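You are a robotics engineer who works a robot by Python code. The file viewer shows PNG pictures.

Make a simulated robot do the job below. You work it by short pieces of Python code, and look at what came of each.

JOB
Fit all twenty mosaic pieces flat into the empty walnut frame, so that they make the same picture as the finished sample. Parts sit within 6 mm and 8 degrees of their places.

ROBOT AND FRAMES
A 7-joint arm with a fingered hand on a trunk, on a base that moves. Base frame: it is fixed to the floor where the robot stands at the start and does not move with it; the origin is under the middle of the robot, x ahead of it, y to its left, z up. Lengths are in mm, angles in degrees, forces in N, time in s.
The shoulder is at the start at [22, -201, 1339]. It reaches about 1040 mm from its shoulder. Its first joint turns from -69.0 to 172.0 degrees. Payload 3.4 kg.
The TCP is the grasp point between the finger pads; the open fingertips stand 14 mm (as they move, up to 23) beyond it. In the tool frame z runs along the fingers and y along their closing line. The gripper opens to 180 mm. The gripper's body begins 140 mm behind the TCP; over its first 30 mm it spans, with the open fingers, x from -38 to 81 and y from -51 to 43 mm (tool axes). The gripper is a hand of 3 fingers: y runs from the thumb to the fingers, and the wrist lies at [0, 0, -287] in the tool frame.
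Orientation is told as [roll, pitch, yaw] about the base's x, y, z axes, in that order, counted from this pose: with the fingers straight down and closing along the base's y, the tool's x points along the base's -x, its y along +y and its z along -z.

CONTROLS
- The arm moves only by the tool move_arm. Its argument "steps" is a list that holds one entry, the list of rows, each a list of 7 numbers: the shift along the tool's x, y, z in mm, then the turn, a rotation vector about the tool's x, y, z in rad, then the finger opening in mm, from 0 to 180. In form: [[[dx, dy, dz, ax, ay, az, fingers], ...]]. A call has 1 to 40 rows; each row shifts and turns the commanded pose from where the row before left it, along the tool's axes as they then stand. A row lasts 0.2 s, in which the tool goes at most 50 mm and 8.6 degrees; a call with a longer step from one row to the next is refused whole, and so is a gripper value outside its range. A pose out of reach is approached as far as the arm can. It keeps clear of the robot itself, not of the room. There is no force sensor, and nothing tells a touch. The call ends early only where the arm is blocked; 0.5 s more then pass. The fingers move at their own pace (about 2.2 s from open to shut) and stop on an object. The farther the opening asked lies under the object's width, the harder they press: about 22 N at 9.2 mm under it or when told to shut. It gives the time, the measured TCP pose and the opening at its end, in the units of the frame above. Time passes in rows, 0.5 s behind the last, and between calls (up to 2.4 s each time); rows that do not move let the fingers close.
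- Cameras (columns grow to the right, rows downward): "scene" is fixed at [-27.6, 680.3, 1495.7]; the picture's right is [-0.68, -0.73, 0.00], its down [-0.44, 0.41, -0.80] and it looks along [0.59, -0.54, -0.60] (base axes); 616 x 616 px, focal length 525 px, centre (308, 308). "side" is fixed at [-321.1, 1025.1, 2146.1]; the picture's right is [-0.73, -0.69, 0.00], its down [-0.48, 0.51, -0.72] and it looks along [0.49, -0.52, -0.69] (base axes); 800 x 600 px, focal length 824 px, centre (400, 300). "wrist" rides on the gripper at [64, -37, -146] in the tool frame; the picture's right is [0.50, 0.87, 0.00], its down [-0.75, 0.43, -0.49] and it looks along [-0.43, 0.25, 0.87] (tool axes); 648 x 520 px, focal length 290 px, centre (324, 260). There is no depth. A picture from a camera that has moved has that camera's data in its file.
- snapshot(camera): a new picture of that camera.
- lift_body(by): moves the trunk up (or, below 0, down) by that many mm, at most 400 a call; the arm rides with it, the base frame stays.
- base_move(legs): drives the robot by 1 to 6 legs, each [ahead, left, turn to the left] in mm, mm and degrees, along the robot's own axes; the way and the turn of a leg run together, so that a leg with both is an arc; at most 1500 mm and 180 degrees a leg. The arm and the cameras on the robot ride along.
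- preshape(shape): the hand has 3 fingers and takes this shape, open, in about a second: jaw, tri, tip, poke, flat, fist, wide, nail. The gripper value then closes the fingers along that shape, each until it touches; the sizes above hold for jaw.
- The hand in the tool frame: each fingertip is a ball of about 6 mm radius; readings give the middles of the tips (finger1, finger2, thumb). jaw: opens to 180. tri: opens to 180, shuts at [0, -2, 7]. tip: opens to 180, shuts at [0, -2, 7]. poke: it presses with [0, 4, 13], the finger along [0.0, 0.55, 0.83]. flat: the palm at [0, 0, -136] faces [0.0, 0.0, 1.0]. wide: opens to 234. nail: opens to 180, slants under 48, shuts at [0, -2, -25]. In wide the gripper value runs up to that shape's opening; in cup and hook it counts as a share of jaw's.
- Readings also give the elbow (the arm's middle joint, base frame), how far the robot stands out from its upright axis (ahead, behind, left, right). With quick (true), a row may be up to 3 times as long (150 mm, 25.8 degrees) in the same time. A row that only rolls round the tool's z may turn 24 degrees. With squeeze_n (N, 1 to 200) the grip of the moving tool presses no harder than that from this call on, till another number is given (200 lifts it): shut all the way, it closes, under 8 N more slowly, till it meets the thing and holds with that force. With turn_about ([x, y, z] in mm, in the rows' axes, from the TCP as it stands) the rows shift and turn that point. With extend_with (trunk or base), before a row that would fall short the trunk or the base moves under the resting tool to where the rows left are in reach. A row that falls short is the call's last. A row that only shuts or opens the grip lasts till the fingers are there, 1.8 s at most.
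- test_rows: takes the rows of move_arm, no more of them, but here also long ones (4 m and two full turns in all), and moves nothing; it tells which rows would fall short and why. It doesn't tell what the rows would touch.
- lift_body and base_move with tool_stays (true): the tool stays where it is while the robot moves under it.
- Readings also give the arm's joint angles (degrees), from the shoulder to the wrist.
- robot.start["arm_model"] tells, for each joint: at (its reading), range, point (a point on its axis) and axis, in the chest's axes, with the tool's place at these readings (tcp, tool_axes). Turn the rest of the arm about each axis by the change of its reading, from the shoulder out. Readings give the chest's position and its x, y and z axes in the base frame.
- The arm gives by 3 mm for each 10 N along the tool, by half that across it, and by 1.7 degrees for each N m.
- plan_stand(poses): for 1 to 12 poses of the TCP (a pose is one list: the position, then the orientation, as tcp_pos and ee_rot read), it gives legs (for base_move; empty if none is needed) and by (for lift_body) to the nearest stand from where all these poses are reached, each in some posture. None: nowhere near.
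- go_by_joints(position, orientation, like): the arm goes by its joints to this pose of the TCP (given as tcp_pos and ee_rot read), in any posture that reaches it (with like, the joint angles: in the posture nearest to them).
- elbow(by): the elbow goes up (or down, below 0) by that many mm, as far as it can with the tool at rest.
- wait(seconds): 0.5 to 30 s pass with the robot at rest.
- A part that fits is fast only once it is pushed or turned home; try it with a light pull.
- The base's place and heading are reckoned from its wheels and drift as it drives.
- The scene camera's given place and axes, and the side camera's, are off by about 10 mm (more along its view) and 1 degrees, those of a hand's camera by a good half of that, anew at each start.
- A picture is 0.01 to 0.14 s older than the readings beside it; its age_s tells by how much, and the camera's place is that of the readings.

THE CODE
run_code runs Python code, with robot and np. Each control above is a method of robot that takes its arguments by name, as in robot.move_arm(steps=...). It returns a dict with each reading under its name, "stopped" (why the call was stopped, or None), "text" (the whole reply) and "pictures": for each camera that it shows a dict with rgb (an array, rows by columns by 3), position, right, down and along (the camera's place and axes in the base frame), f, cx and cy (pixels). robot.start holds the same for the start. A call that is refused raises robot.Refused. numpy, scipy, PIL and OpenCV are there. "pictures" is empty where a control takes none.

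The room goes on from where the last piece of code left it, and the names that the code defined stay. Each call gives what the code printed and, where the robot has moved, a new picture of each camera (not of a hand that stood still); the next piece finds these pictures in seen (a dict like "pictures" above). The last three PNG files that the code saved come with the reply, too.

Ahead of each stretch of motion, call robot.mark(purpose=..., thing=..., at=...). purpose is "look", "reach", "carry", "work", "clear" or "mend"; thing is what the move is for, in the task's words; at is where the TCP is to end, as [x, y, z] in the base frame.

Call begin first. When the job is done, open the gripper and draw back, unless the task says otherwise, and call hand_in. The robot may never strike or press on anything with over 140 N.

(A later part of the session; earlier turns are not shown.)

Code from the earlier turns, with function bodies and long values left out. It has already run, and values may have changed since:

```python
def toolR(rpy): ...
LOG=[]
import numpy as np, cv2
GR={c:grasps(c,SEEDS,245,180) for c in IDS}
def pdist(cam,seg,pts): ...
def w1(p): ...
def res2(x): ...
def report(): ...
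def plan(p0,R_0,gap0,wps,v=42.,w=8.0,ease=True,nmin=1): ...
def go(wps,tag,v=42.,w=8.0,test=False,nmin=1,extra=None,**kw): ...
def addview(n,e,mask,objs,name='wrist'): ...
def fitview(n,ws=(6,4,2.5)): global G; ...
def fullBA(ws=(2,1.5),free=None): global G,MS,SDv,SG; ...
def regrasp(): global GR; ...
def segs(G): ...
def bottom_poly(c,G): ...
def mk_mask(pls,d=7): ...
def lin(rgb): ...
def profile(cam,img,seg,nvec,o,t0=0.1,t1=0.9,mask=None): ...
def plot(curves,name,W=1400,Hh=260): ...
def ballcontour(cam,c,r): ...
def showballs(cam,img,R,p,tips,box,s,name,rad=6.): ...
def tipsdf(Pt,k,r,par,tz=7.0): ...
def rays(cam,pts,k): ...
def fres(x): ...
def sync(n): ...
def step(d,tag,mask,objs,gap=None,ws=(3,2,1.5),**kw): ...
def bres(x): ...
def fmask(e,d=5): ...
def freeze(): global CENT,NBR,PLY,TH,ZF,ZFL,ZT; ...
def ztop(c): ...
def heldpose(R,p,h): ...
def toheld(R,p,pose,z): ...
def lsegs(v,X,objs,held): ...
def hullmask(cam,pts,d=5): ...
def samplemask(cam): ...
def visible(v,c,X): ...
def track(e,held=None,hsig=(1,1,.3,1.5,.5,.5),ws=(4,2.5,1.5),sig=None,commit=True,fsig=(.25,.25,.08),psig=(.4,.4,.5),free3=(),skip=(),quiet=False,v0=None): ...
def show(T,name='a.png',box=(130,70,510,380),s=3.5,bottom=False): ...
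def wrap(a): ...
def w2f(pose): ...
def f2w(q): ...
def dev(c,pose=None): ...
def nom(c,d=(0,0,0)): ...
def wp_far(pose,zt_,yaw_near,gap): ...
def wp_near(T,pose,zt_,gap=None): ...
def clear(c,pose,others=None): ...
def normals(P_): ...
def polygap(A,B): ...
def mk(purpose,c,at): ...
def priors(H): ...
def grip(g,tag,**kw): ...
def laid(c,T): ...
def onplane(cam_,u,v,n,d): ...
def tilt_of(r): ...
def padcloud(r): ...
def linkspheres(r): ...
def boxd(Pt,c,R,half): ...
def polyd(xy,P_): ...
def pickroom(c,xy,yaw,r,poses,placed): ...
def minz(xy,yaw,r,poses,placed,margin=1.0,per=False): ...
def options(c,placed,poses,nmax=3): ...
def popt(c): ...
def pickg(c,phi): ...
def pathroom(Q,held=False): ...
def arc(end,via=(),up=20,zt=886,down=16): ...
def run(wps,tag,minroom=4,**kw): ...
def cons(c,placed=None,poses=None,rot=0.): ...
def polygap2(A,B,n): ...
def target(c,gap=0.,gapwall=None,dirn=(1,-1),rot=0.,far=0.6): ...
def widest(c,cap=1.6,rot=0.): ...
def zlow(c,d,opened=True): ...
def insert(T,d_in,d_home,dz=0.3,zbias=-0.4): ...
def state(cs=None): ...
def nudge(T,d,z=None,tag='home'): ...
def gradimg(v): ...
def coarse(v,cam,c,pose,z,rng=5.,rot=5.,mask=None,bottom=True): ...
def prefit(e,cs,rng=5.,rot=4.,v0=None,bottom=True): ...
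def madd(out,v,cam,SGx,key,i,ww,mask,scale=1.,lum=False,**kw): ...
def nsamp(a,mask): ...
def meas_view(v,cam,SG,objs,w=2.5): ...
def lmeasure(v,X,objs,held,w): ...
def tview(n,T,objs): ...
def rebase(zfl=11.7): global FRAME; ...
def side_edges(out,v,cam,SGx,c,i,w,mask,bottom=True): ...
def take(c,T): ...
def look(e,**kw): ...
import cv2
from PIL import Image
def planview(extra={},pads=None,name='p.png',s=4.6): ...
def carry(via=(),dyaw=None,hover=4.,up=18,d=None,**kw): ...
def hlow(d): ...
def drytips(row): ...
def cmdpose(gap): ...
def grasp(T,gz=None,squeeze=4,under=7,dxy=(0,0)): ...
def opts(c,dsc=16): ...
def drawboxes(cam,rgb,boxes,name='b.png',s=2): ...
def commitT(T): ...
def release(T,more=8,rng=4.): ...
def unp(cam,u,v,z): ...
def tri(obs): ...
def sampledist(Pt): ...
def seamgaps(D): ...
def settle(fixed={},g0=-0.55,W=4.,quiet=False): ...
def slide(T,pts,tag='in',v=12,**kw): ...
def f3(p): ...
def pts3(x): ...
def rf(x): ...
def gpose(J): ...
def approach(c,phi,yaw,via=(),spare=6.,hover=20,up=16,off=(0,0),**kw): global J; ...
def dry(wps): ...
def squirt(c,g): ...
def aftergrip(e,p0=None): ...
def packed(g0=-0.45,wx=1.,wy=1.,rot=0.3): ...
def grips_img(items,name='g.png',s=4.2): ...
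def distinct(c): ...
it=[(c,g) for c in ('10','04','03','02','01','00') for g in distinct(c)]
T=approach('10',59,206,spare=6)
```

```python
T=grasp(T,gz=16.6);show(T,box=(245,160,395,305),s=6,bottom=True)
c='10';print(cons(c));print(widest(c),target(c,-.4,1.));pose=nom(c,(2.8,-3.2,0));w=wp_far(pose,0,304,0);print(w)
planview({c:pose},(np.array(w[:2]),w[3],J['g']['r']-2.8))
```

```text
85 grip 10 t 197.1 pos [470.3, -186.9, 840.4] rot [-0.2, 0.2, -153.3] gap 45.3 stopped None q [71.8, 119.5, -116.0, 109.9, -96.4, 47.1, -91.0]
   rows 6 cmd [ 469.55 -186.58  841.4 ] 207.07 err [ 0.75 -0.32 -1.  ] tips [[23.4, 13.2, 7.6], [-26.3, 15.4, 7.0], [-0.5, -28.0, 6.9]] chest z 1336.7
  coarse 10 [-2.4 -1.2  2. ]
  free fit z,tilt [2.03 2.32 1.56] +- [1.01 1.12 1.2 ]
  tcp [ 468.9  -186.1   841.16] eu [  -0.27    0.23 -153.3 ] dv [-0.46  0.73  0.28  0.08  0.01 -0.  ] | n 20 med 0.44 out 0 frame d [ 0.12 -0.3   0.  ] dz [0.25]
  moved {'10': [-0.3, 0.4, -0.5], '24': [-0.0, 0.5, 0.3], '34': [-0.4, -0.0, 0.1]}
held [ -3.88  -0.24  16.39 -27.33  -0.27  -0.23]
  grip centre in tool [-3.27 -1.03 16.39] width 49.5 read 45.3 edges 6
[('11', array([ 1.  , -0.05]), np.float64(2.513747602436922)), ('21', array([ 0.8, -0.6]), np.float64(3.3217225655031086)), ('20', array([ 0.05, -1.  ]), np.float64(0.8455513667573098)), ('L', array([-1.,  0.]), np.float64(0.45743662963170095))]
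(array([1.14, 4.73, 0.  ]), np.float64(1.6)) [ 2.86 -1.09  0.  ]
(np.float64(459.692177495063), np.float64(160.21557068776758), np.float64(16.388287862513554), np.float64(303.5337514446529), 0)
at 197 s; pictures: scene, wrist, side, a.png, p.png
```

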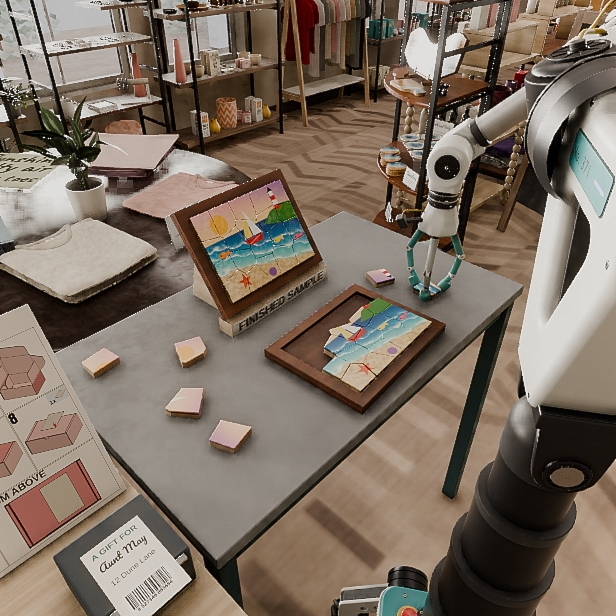

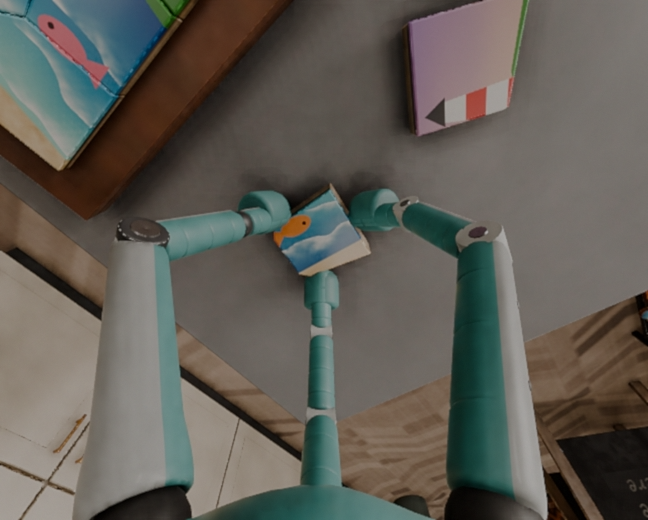

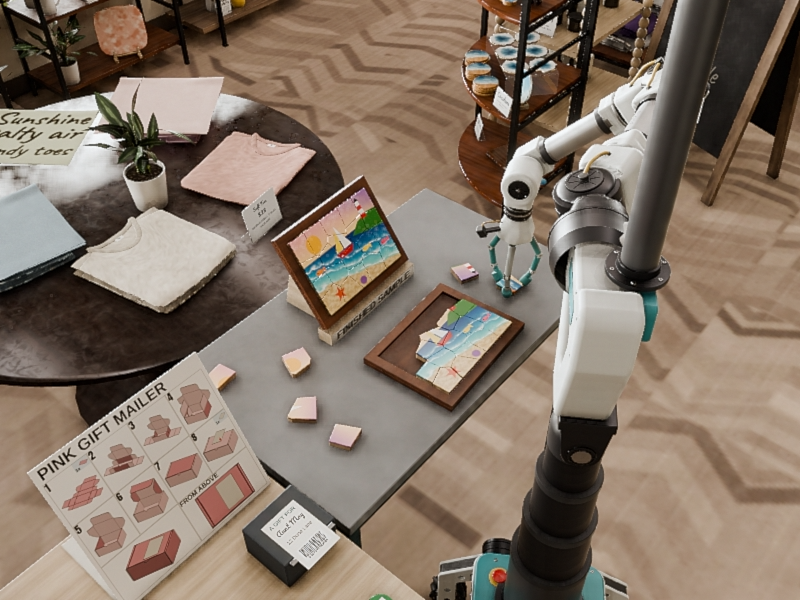

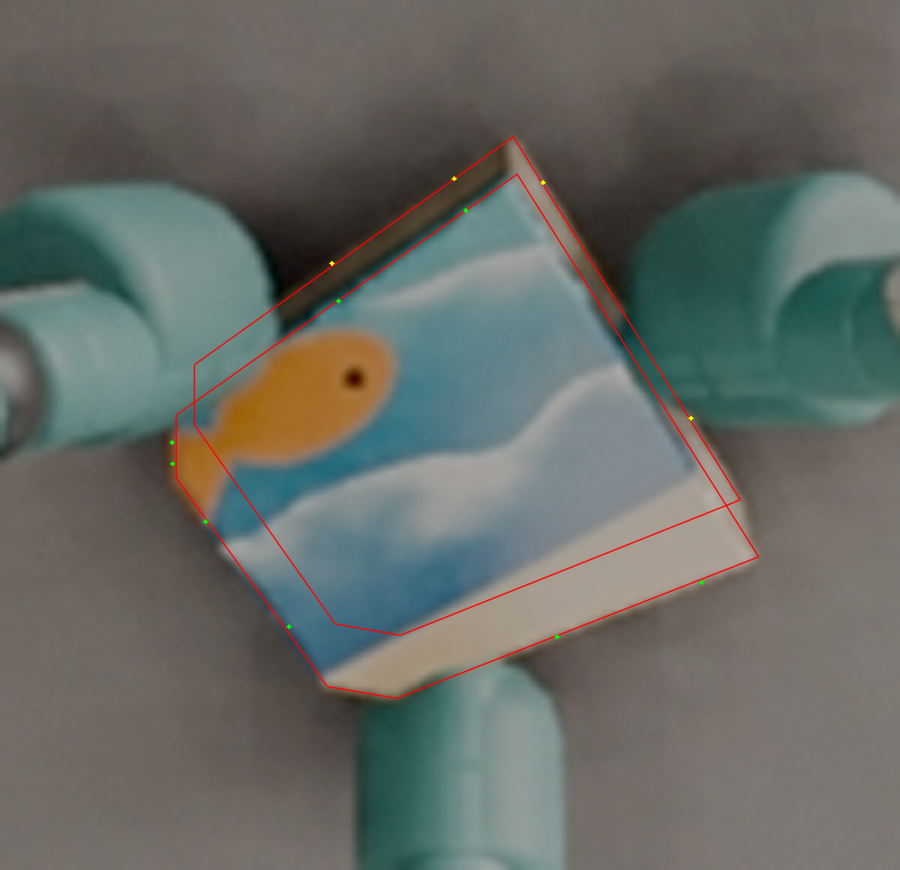

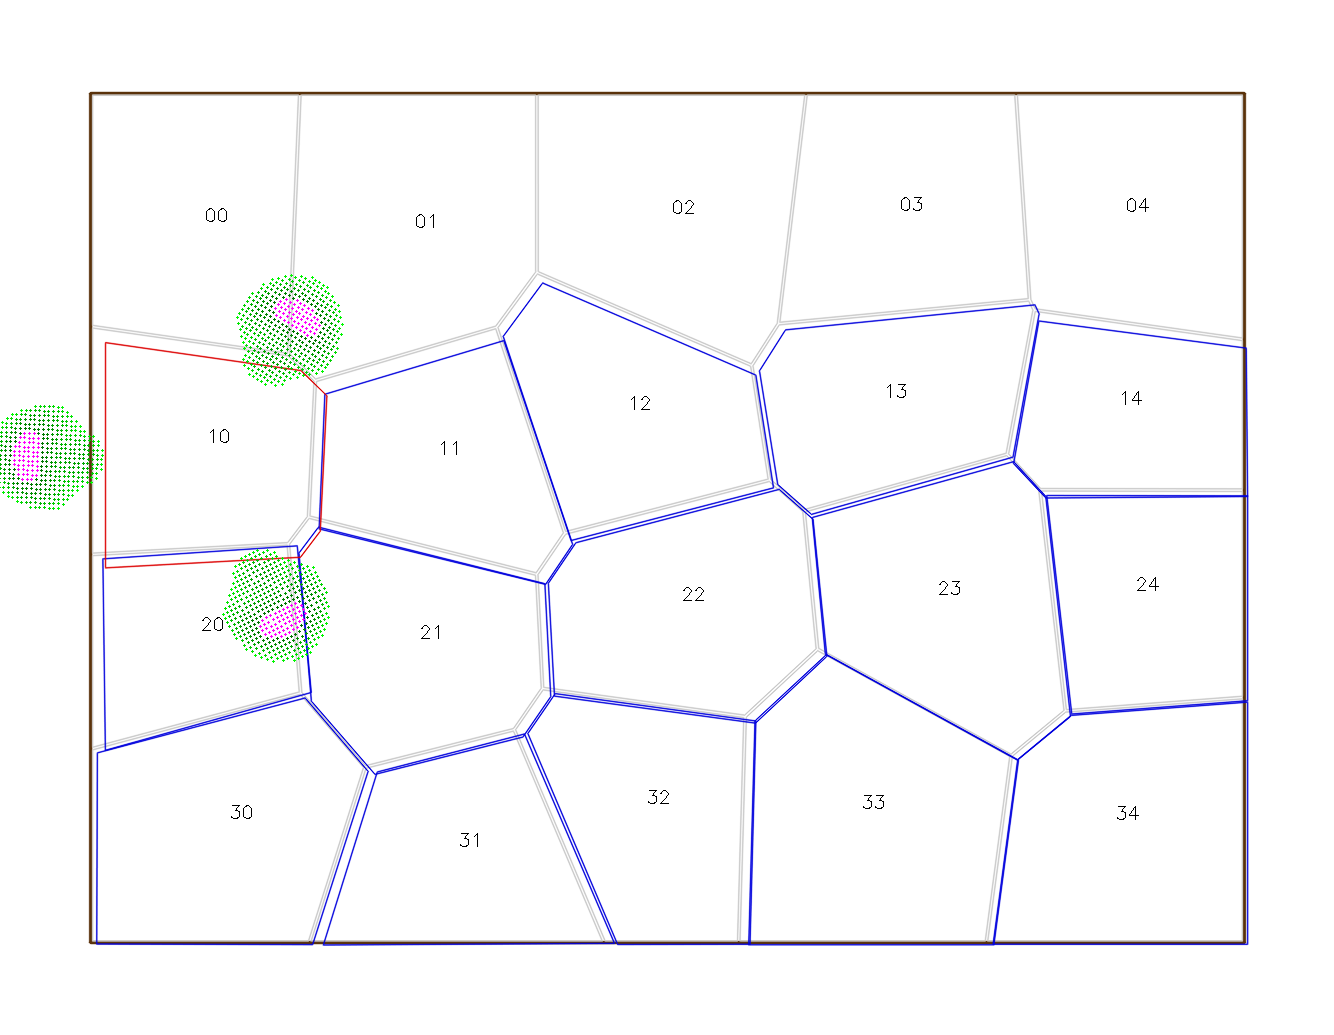

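```python
T=carry(d=(0.6,2.0,0))
if T: show(T); print([(d,round(hlow(d),1)) for d in [(0.6,2,0),(2.8,-2.2,0)]]); settle(); state(['11','20','21','30'])
```

```text
entry (0.6, 2.0, 0) {'11': 2.01, '21': 4.05, '20': 2.8, 'L': 1.06} home [ 2.77 -1.    0.  ]
86 hover 10 t 201.3 pos [464.9, 163.6, 869.7] rot [-0.1, 0.0, -56.3] gap 44.1 stopped None q [70.8, 73.2, -98.5, 123.8, -110.8, 71.3, -124.2]
   rows 15 cmd [464.62 162.96 870.78] 303.53 err [ 0.28  0.64 -1.08] tips [[21.9, 13.5, 7.4], [-26.2, 14.1, 5.7], [-0.5, -28.0, 6.9]] chest z 1336.4
  tcp [464.27 163.95 869.74] eu [ -0.18  -0.05 -56.42] dv [-0.09  0.24 -0.25 -0.09  0.02 -0.05] | n 51 med 0.25 out 0 frame d [-0.12  0.02 -0.01] dz [0.23]
  held [ -4.48  -0.71  16.36 -28.03  -0.62   0.03] +- [0.23 0.22 0.29 0.44 0.53 0.54] change [-0.6  -0.47 -0.03 -0.7  -0.35  0.26] edges 4 
   world [466.12 159.79 -84.45] top 853.40 lean [-0.38 -0.23]
  moved {}
  dev [ 0.4   1.68 -0.64] gaps {'11': 2.04, '21': 4.09, '20': 2.2, 'L': 0.59} bottom over floor 16.9
[((0.6, 2, 0), np.float64(8.9)), ((2.8, -2.2, 0), np.float64(8.9))]
  settled {}
   11 dev [ 1.91 -2.4   0.44] {'12': -0.16, '22': 0.48, '21': -0.18}
   20 dev [ 2.65 -0.17  0.48] {'21': -0.19, '30': 0.36, 'L': 2.97}
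   21 dev [ 2.16 -1.84  0.09] {'11': -0.18, '22': 0.74, '32': 0.29, '31': -0.5, '30': 0.59, '20': -0.19}
   30 dev [ 1.06 -0.63  0.04] {'20': 0.36, '21': 0.59, '31': 2.14, 'B': -0.32, 'L': 1.51}
at 201 s; pictures: scene, wrist, side, a.png
```

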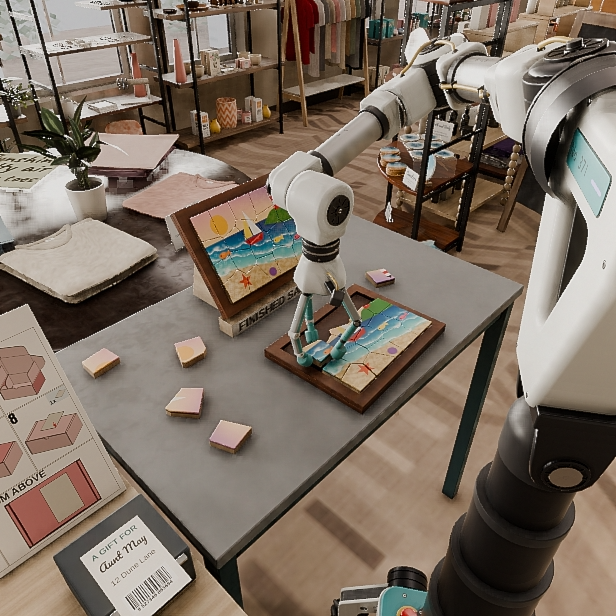

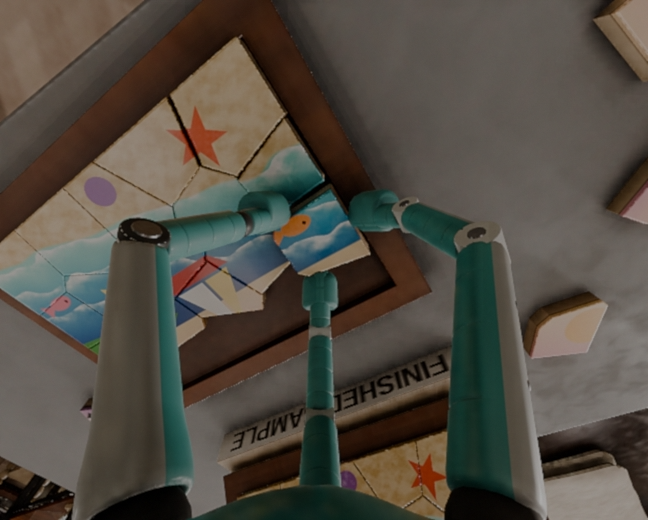

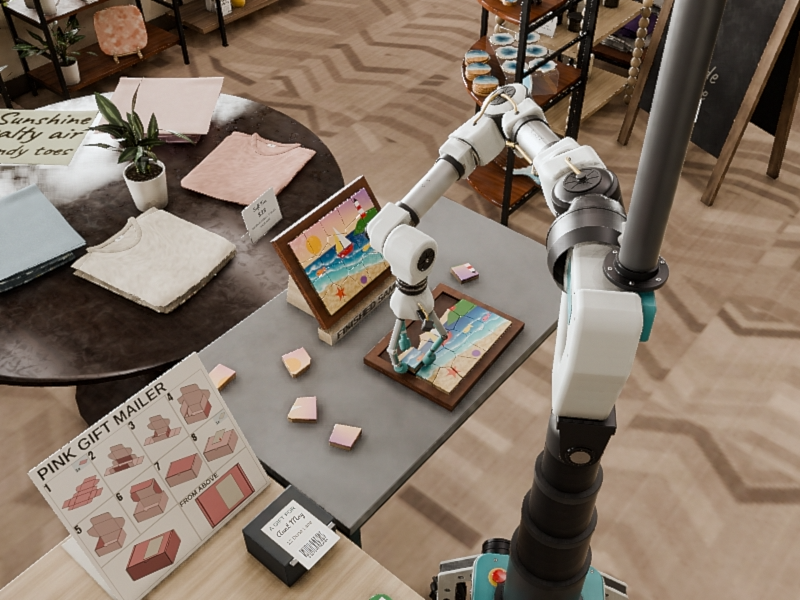

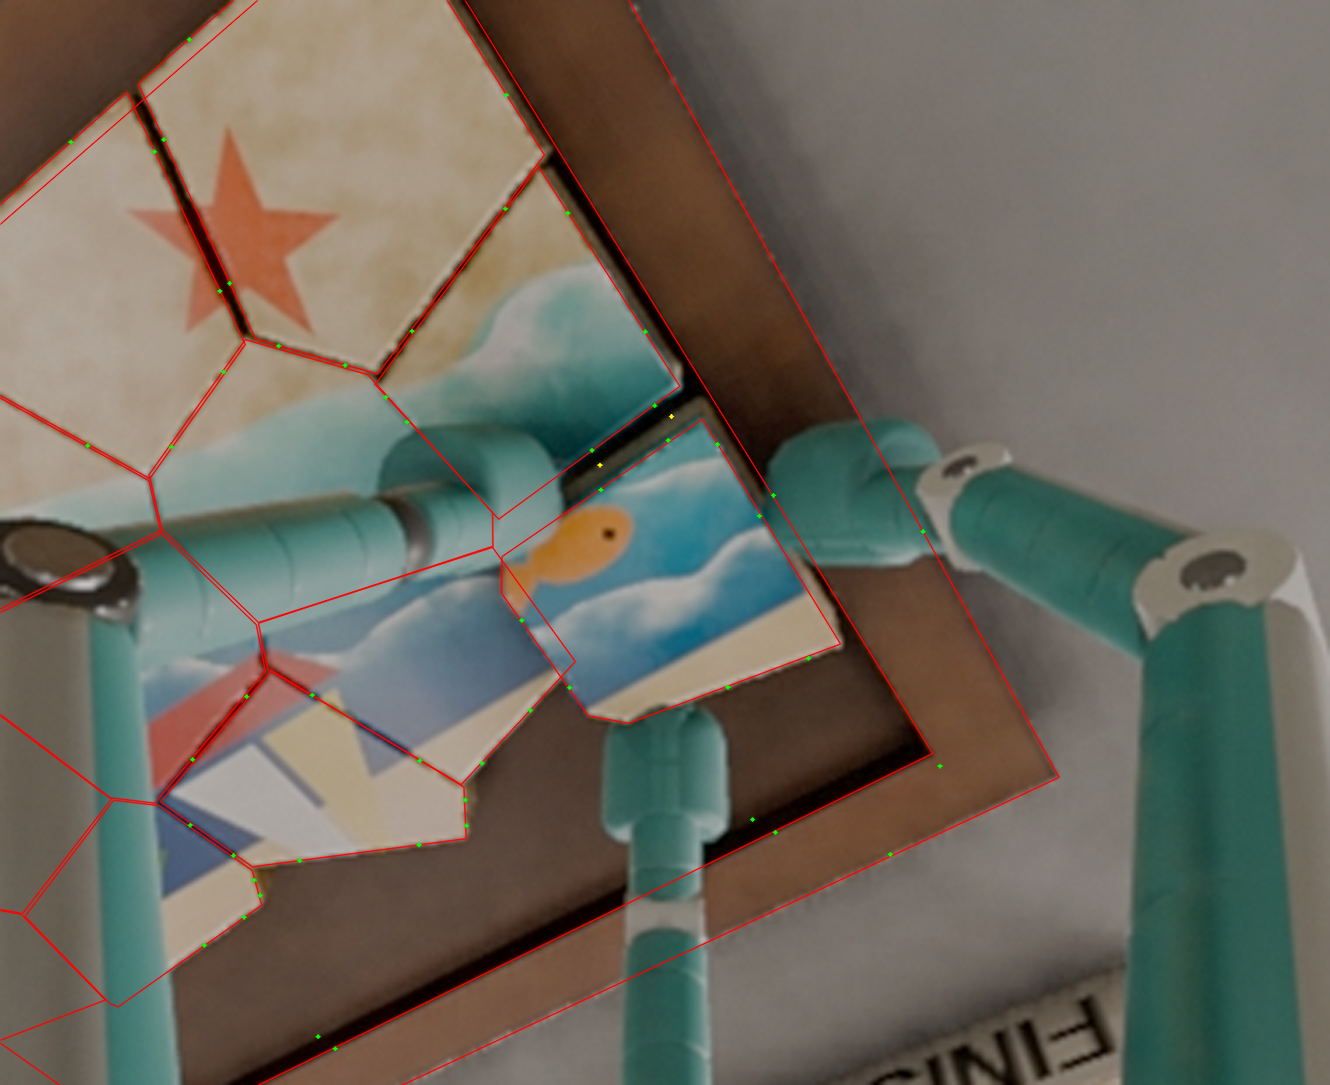

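```python
T=slide(T,[((0.5,1.5,0),9.7),((2.9,-2.7,0),9.7)]); show(T); state(['11','20','21','30'])
```

```text
87 in 10 t 202.4 pos [460.3, 160.4, 862.2] rot [-0.1, 0.0, -55.9] gap 44.1 stopped None q [69.9, 73.3, -98.9, 123.9, -111.8, 70.4, -124.4]
   rows 3 tips [[21.9, 13.5, 7.4], [-26.2, 14.1, 5.7], [-0.5, -28.0, 6.9]]
  settled {'20': [0.0, -0.9, -0.7], '11': [0.3, -0.0, -0.4]}
  tcp [460.56 160.57 862.67] eu [ -0.19   0.01 -55.93] dv [ 0.72  0.46 -0.22 -0.05  0.06 -0.01] | n 51 med 0.20 out 0 frame d [-0.07 -0.05 -0.01] dz [0.24]
  held [ -4.4   -0.52  16.36 -28.03  -0.88   0.06] +- [0.24 0.24 0.29 0.39 0.54 0.54] change [ 0.1   0.17 -0.03 -0.   -0.43  0.16] edges 4 
   world [462.54 156.61 -83.96] top 846.31 lean [-0.53 -0.45]
  moved {}
  dev [ 3.13 -2.17 -0.14] gaps {'11': -0.53, '21': -0.46, '20': -0.49, 'L': 3.53} bottom over floor 9.9
  settled {}
   11 dev [ 2.04 -2.29 -0.14] {'12': -0.3, '22': 0.37, '21': 0.06}
   20 dev [ 2.86 -1.15 -0.2 ] {'21': -0.38, '30': -0.37, 'L': 3.23}
   21 dev [ 2.08 -1.89  0.08] {'11': 0.06, '22': 0.72, '32': 0.31, '31': -0.51, '30': 0.48, '20': -0.38}
   30 dev [ 1.09 -0.68 -0.11] {'20': -0.37, '21': 0.48, '31': 2.11, 'B': -0.38, 'L': 1.49}
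at 202 s; pictures: scene, wrist, side, a.png
```

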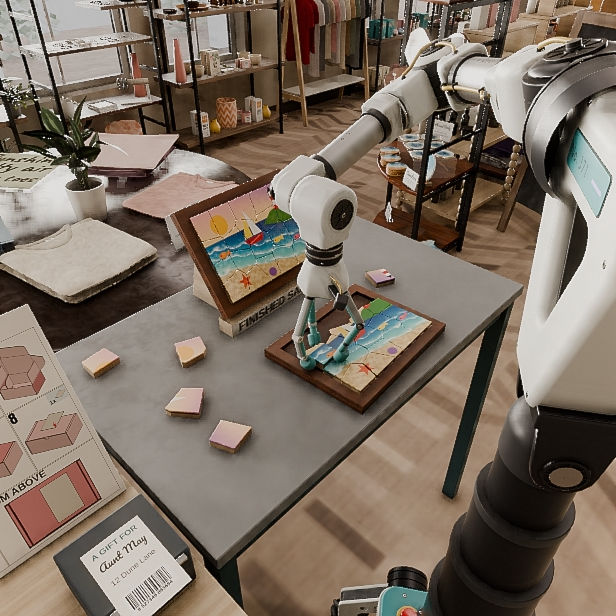

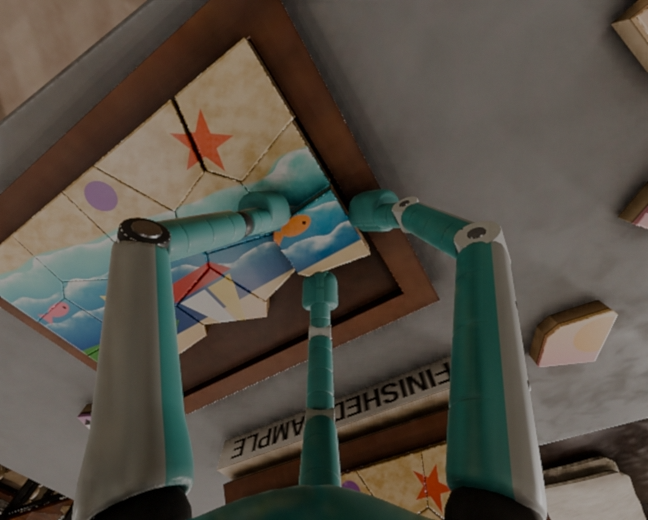

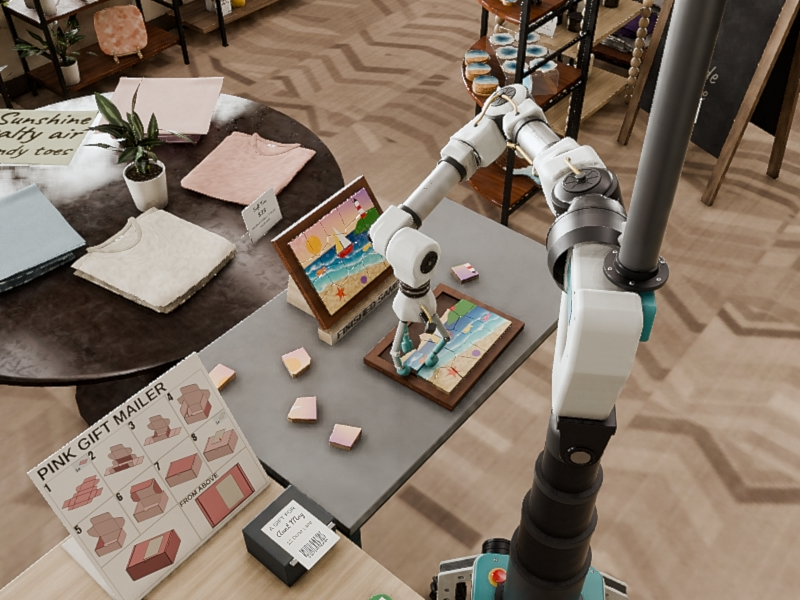

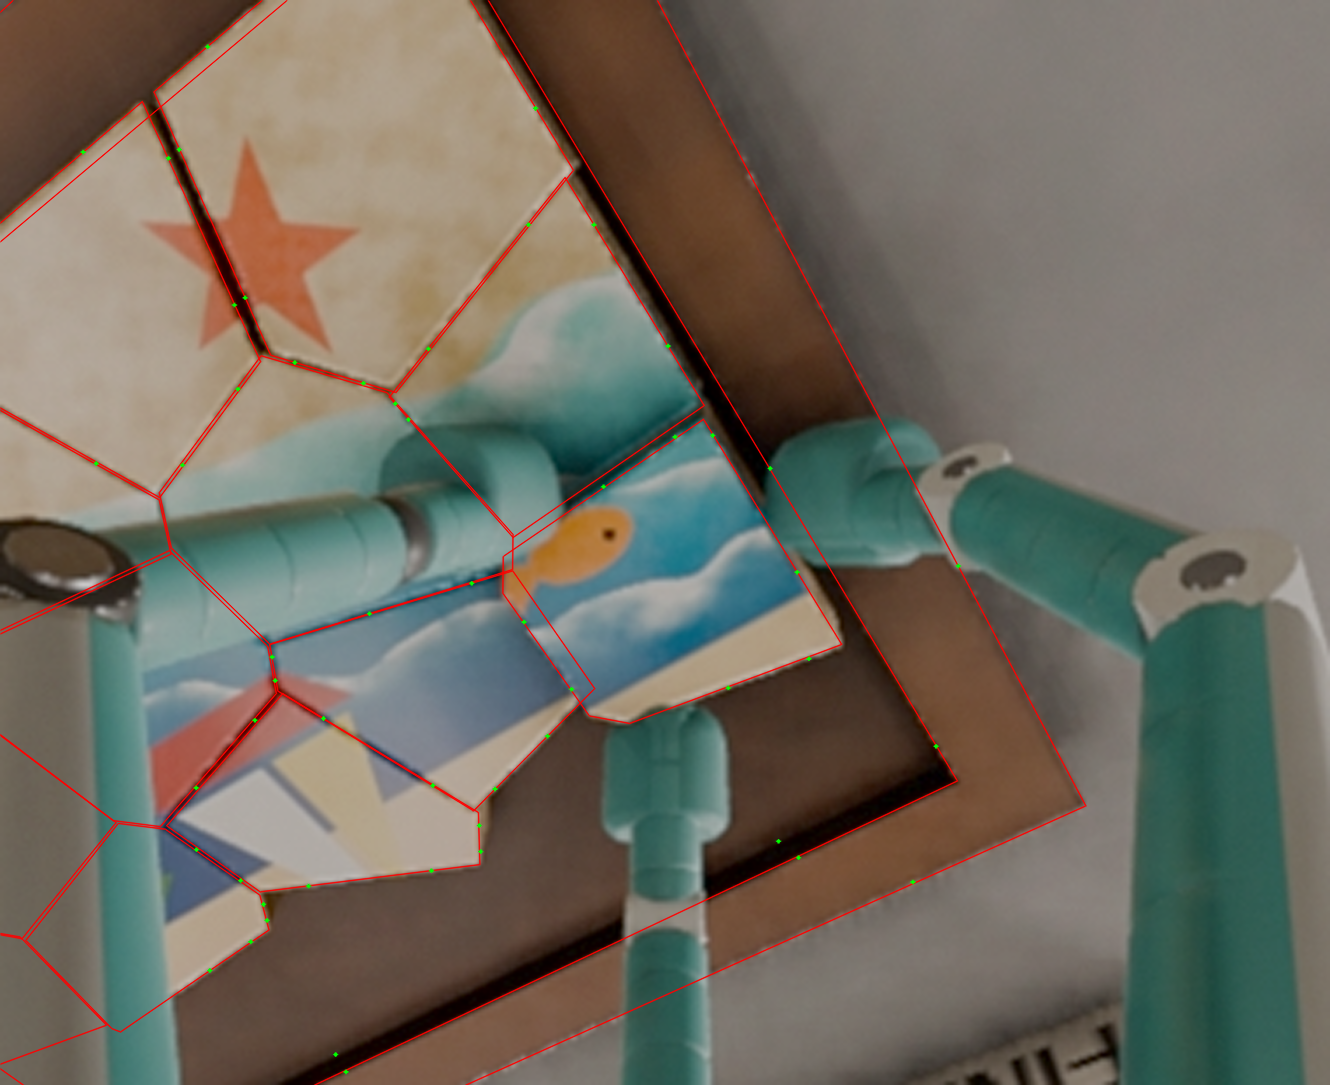

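```python
T=release(T); settle(); show(T); state(); opts('04',8)
for c in ('04','03','02','01','00'): print(c,[(a,np.round(b,2).tolist(),round(x,2)) for a,b,x in cons(c)],widest(c,cap=4))
planview()
```

```text
88 open 10 t 203.4 pos [460.4, 161.0, 862.3] rot [-0.2, 0.0, -55.9] gap 53.1 stopped None q [69.9, 73.3, -98.9, 123.9, -111.8, 70.5, -124.4]
   tips [[27.7, 15.7, 6.9], [-28.7, 15.2, 6.8], [0.3, -33.7, 7.3]]
  coarse 10 [1.6 0.  0. ]
  tcp [460.04 160.76 862.91] eu [ -0.25   0.04 -55.91] dv [ 0.39  0.34 -0.11 -0.03  0.07  0.  ] | n 50 med 0.23 out 0 frame d [-0.03  0.04 -0.01] dz [0.33]
  moved {'10': [-0.4, -0.4, -1.0]}
   10 dev [ 3.65 -1.03 -1.13] {'11': -0.87, '21': -0.28, '20': 0.44, 'L': 3.65}
  settled {}
   34 dev [ 1.16 -0.44  0.  ] {'23': 0.0, '24': 0.3, 'R': -0.7, 'B': -0.11, '33': -0.51}
   33 dev [ 2.1  -0.51  0.3 ] {'22': -0.47, '23': -0.18, '34': -0.51, 'B': -0.32, '32': -0.09}
   32 dev [ 2.68 -0.61  0.09] {'21': 0.43, '22': -0.55, '33': -0.09, 'B': -0.29, '31': 0.41}
   31 dev [ 2.79 -0.6   0.15] {'21': -0.47, '32': 0.41, 'B': -0.35, '30': 2.04}
   30 dev [ 1.16 -0.61 -0.11] {'20': -0.47, '21': 0.37, '31': 2.04, 'B': -0.31, 'L': 1.57}
   24 dev [ 1.16 -0.7   0.  ] {'14': -0.55, 'R': -0.7, '34': 0.3, '23': 0.21}
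   23 dev [ 1.51 -0.87 -0.04] {'13': 0.46, '14': -0.44, '24': 0.21, '34': 0.0, '33': -0.18, '22': -0.16}
   22 dev [ 2.28 -1.67  0.09] {'12': 0.88, '13': 0.5, '23': -0.16, '33': -0.47, '32': -0.55, '21': 0.85, '11': 0.01}
   21 dev [ 1.99 -1.82  0.03] {'10': -0.16, '11': -0.06, '22': 0.85, '32': 0.43, '31': -0.47, '30': 0.37, '20': -0.39}
   20 dev [ 2.85 -1.23 -0.1 ] {'10': 0.52, '21': -0.39, '30': -0.47, 'L': 3.26}
   14 dev [ 0.99 -1.65  0.53] {'R': -0.7, '24': -0.55, '23': -0.44, '13': 0.39}
   13 dev [ 1.32 -0.84  0.41] {'14': 0.39, '23': 0.46, '22': 0.5, '12': 0.78}
   12 dev [ 1.12 -1.57 -0.06] {'13': 0.78, '22': 0.88, '11': -0.56}
   11 dev [ 2.44 -2.39 -0.37] {'12': -0.56, '22': 0.01, '21': -0.06, '10': -0.54}
   10 dev [ 3.5  -1.02 -0.89] {'11': -0.54, '21': -0.16, '20': 0.52, 'L': 3.59}
phi   2 r 34.0 mg 2.1 off [ 2. 32. 20.] sc 52 drop [9.1 2.5 2.5] | 42->-112 (thumb 242) room 17 frame; 162->8 (thumb 2) room 17 frame; 282->128 (thumb 122) room 17 frame; 
phi  31 r 35.1 mg 2.5 off [31. 33.  9.] sc 52 drop [9.1 2.5 2.5] | 71->-83 (thumb 271) room 8 frame; 191->37 (thumb 31) room 8 frame; 311->157 (thumb 151) room 7 frame; 
phi  87 r 33.7 mg 2.0 off [ 3. 23. 33.] sc 54 drop [9.1 2.5 2.8] | 7->-147 (thumb 207) room 37 frame; 127->-27 (thumb 327) room 37 frame; 247->93 (thumb 87) room 37 frame; 
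phi  83 r 34.0 mg 4.0 off [ 7. 19. 37.] sc 55 drop [9.1 2.5 4.3] | 3->-151 (thumb 203) room 33 frame; 123->-31 (thumb 323) room 32 frame; 243->89 (thumb 83) room 33 frame; 
04 [('T', [0.0, 1.0], np.float64(0.33)), ('R', [1.0, 0.0], np.float64(0.46)), ('14', [-0.14, -0.99], np.float64(1.84)), ('13', [-0.91, -0.41], np.float64(-0.26))] (array([0.33, 0.21, 0.  ]), np.float64(0.12524950786728764))
03 [('T', [0.0, 1.0], np.float64(0.33)), ('13', [0.09, -1.0], np.float64(1.29))] (array([-6.  , -0.76,  0.  ]), np.float64(1.095876411620047))
02 [('T', [0.0, 1.0], np.float64(0.33)), ('13', [0.84, -0.54], np.float64(2.11)), ('12', [-0.4, -0.92], np.float64(1.52))] (array([ 0.71, -0.77,  0.  ]), np.float64(1.0993560124425705))
01 [('T', [0.0, 1.0], np.float64(0.33)), ('12', [0.81, -0.59], np.float64(2.39)), ('11', [0.28, -0.96], np.float64(3.4)), ('10', [-0.7, -0.72], np.float64(-1.16))] (array([ 2.37, -0.1 ,  0.  ]), np.float64(0.42675663328925856))
00 [('T', [0.0, 1.0], np.float64(0.33)), ('10', [-0.14, -0.99], np.float64(0.64)), ('L', [-1.0, 0.0], np.float64(0.46))] (array([ 6.  , -0.58,  0.  ]), np.float64(0.9128013287821785))
at 203 s; pictures: scene, wrist, side, a.png, p.png
```

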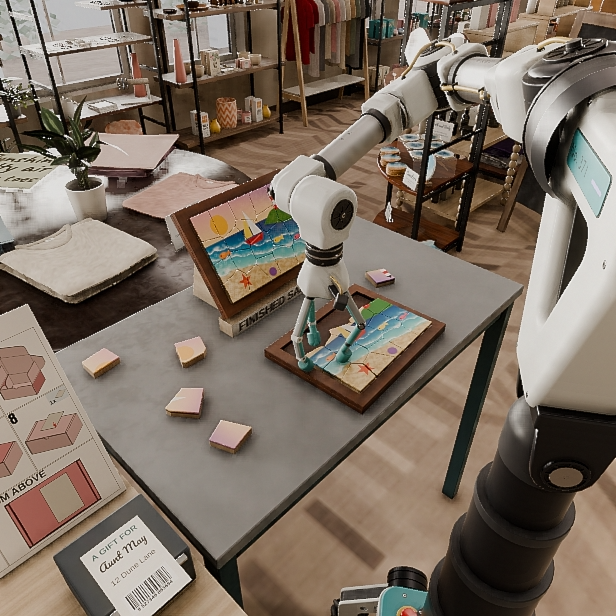

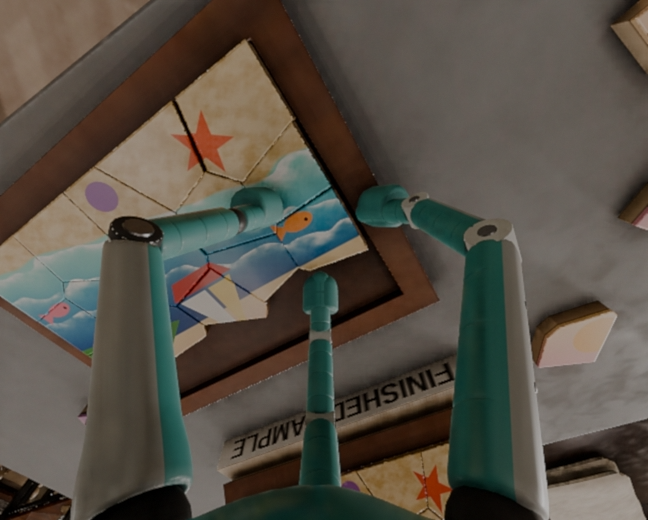

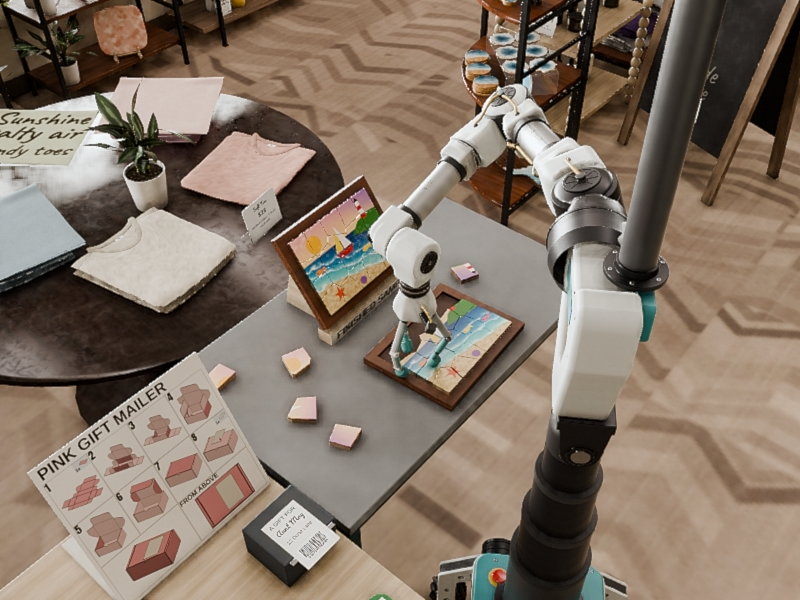

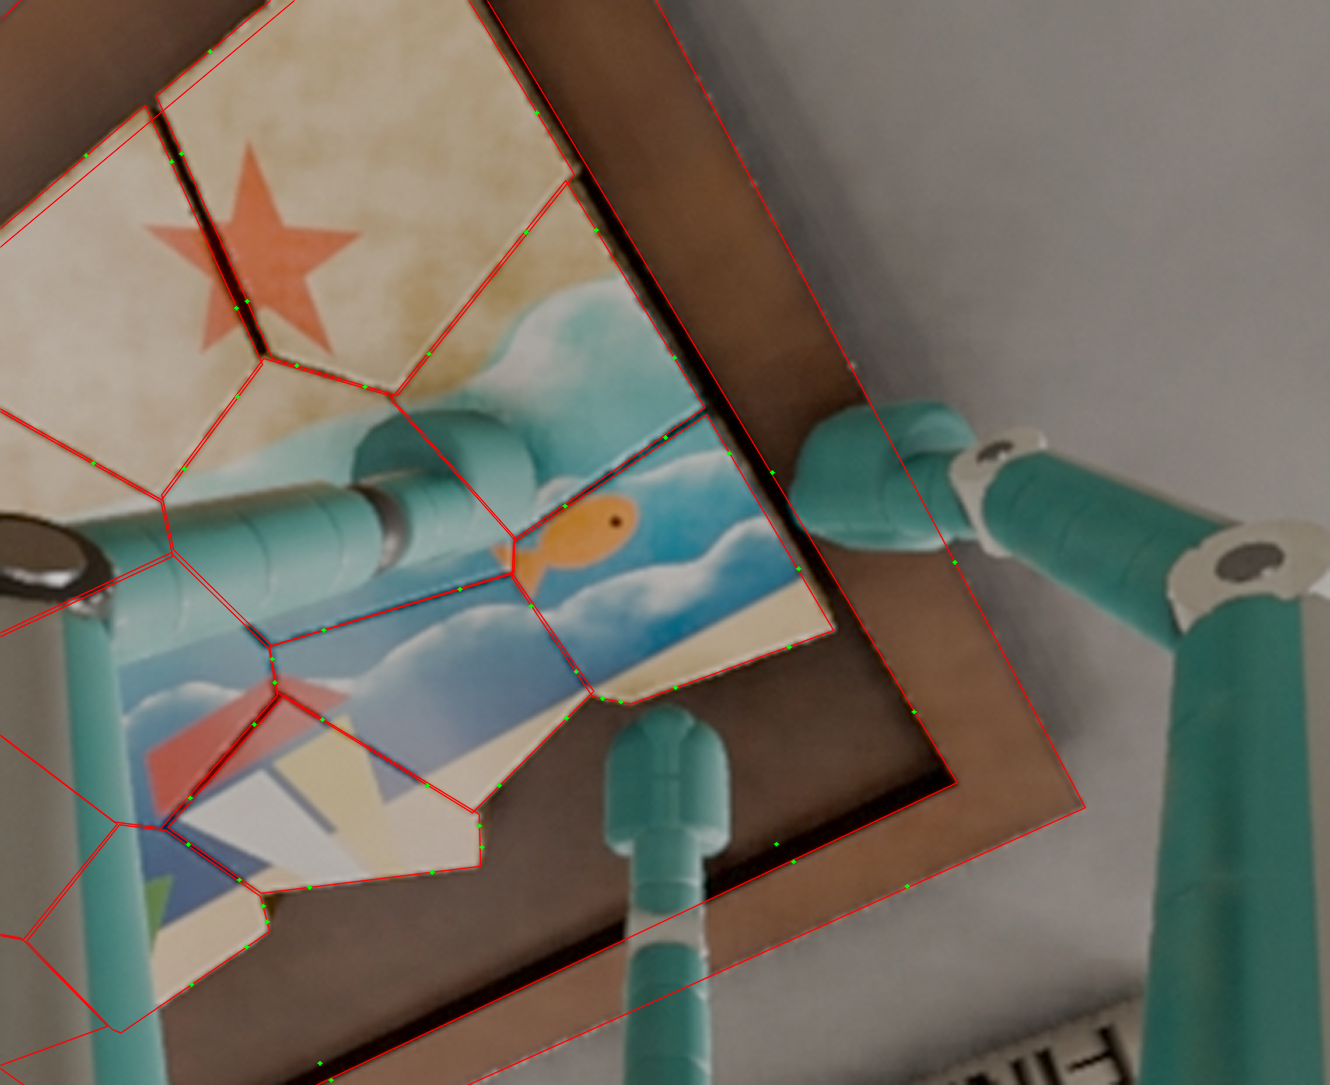

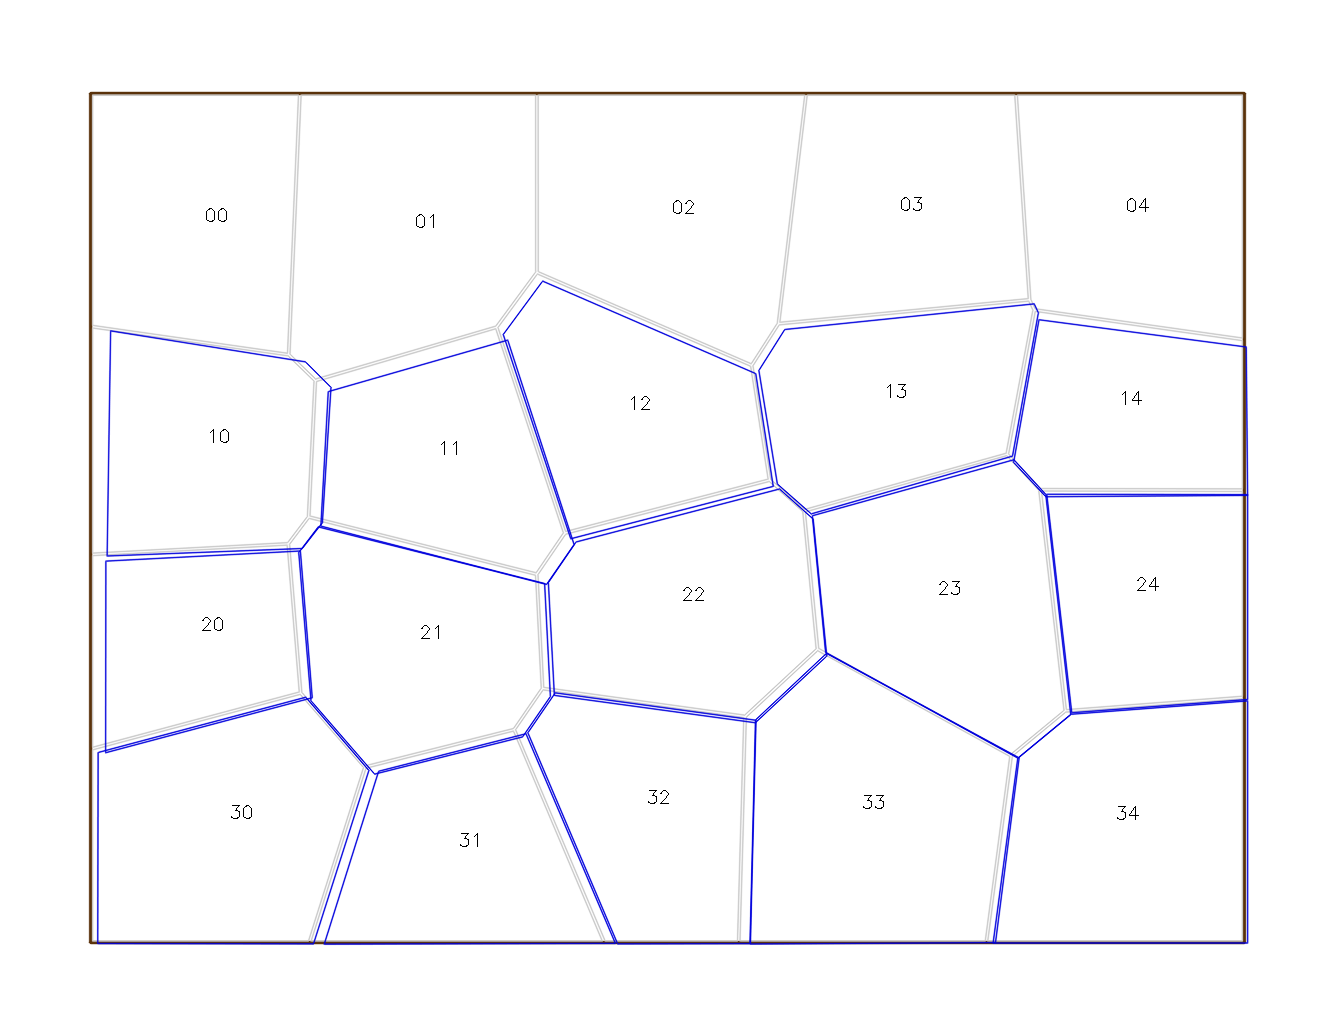

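```python
print(dry([(577,-151,861,247),(577,-151,841,255),(545,-20,862,93)]))
T=approach('04',86,246,spare=6)
if T: show(T); print(LOG[-1]['elbow'])
```

```text
every row is in reach
room (np.float64(36.00958844345083), 'frame') yaw 246.32203837703656 open 67.4575547665326
89 above 04 t 206.2 pos [577.4, -151.0, 860.9] rot [-0.1, -0.1, -113.3] gap 67.4 stopped None q [68.0, 107.2, -103.6, 99.3, -89.2, 54.5, -130.6]
   rows 11 cmd [ 578.06 -149.42  860.96] 246.32 err [-0.66 -1.58 -0.06] tips [[35.3, 20.0, 7.6], [-35.2, 20.5, 6.6], [-0.3, -39.8, 6.5]] chest z 1331.9
  coarse 04 [1.2 0.4 0. ]
  tcp [ 577.79 -150.28  860.5 ] eu [  -0.13   -0.09 -113.43] dv [ 0.38  0.41 -0.02 -0.01 -0.   -0.1 ] | n 13 med 0.34 out 1 frame d [ 0.   -0.04  0.06] dz [0.1]
  moved {'04': [-0.4, 0.0, -0.2]}
[327.6, -299.7, 1359.1]
at 206 s; pictures: scene, wrist, side, a.png
```

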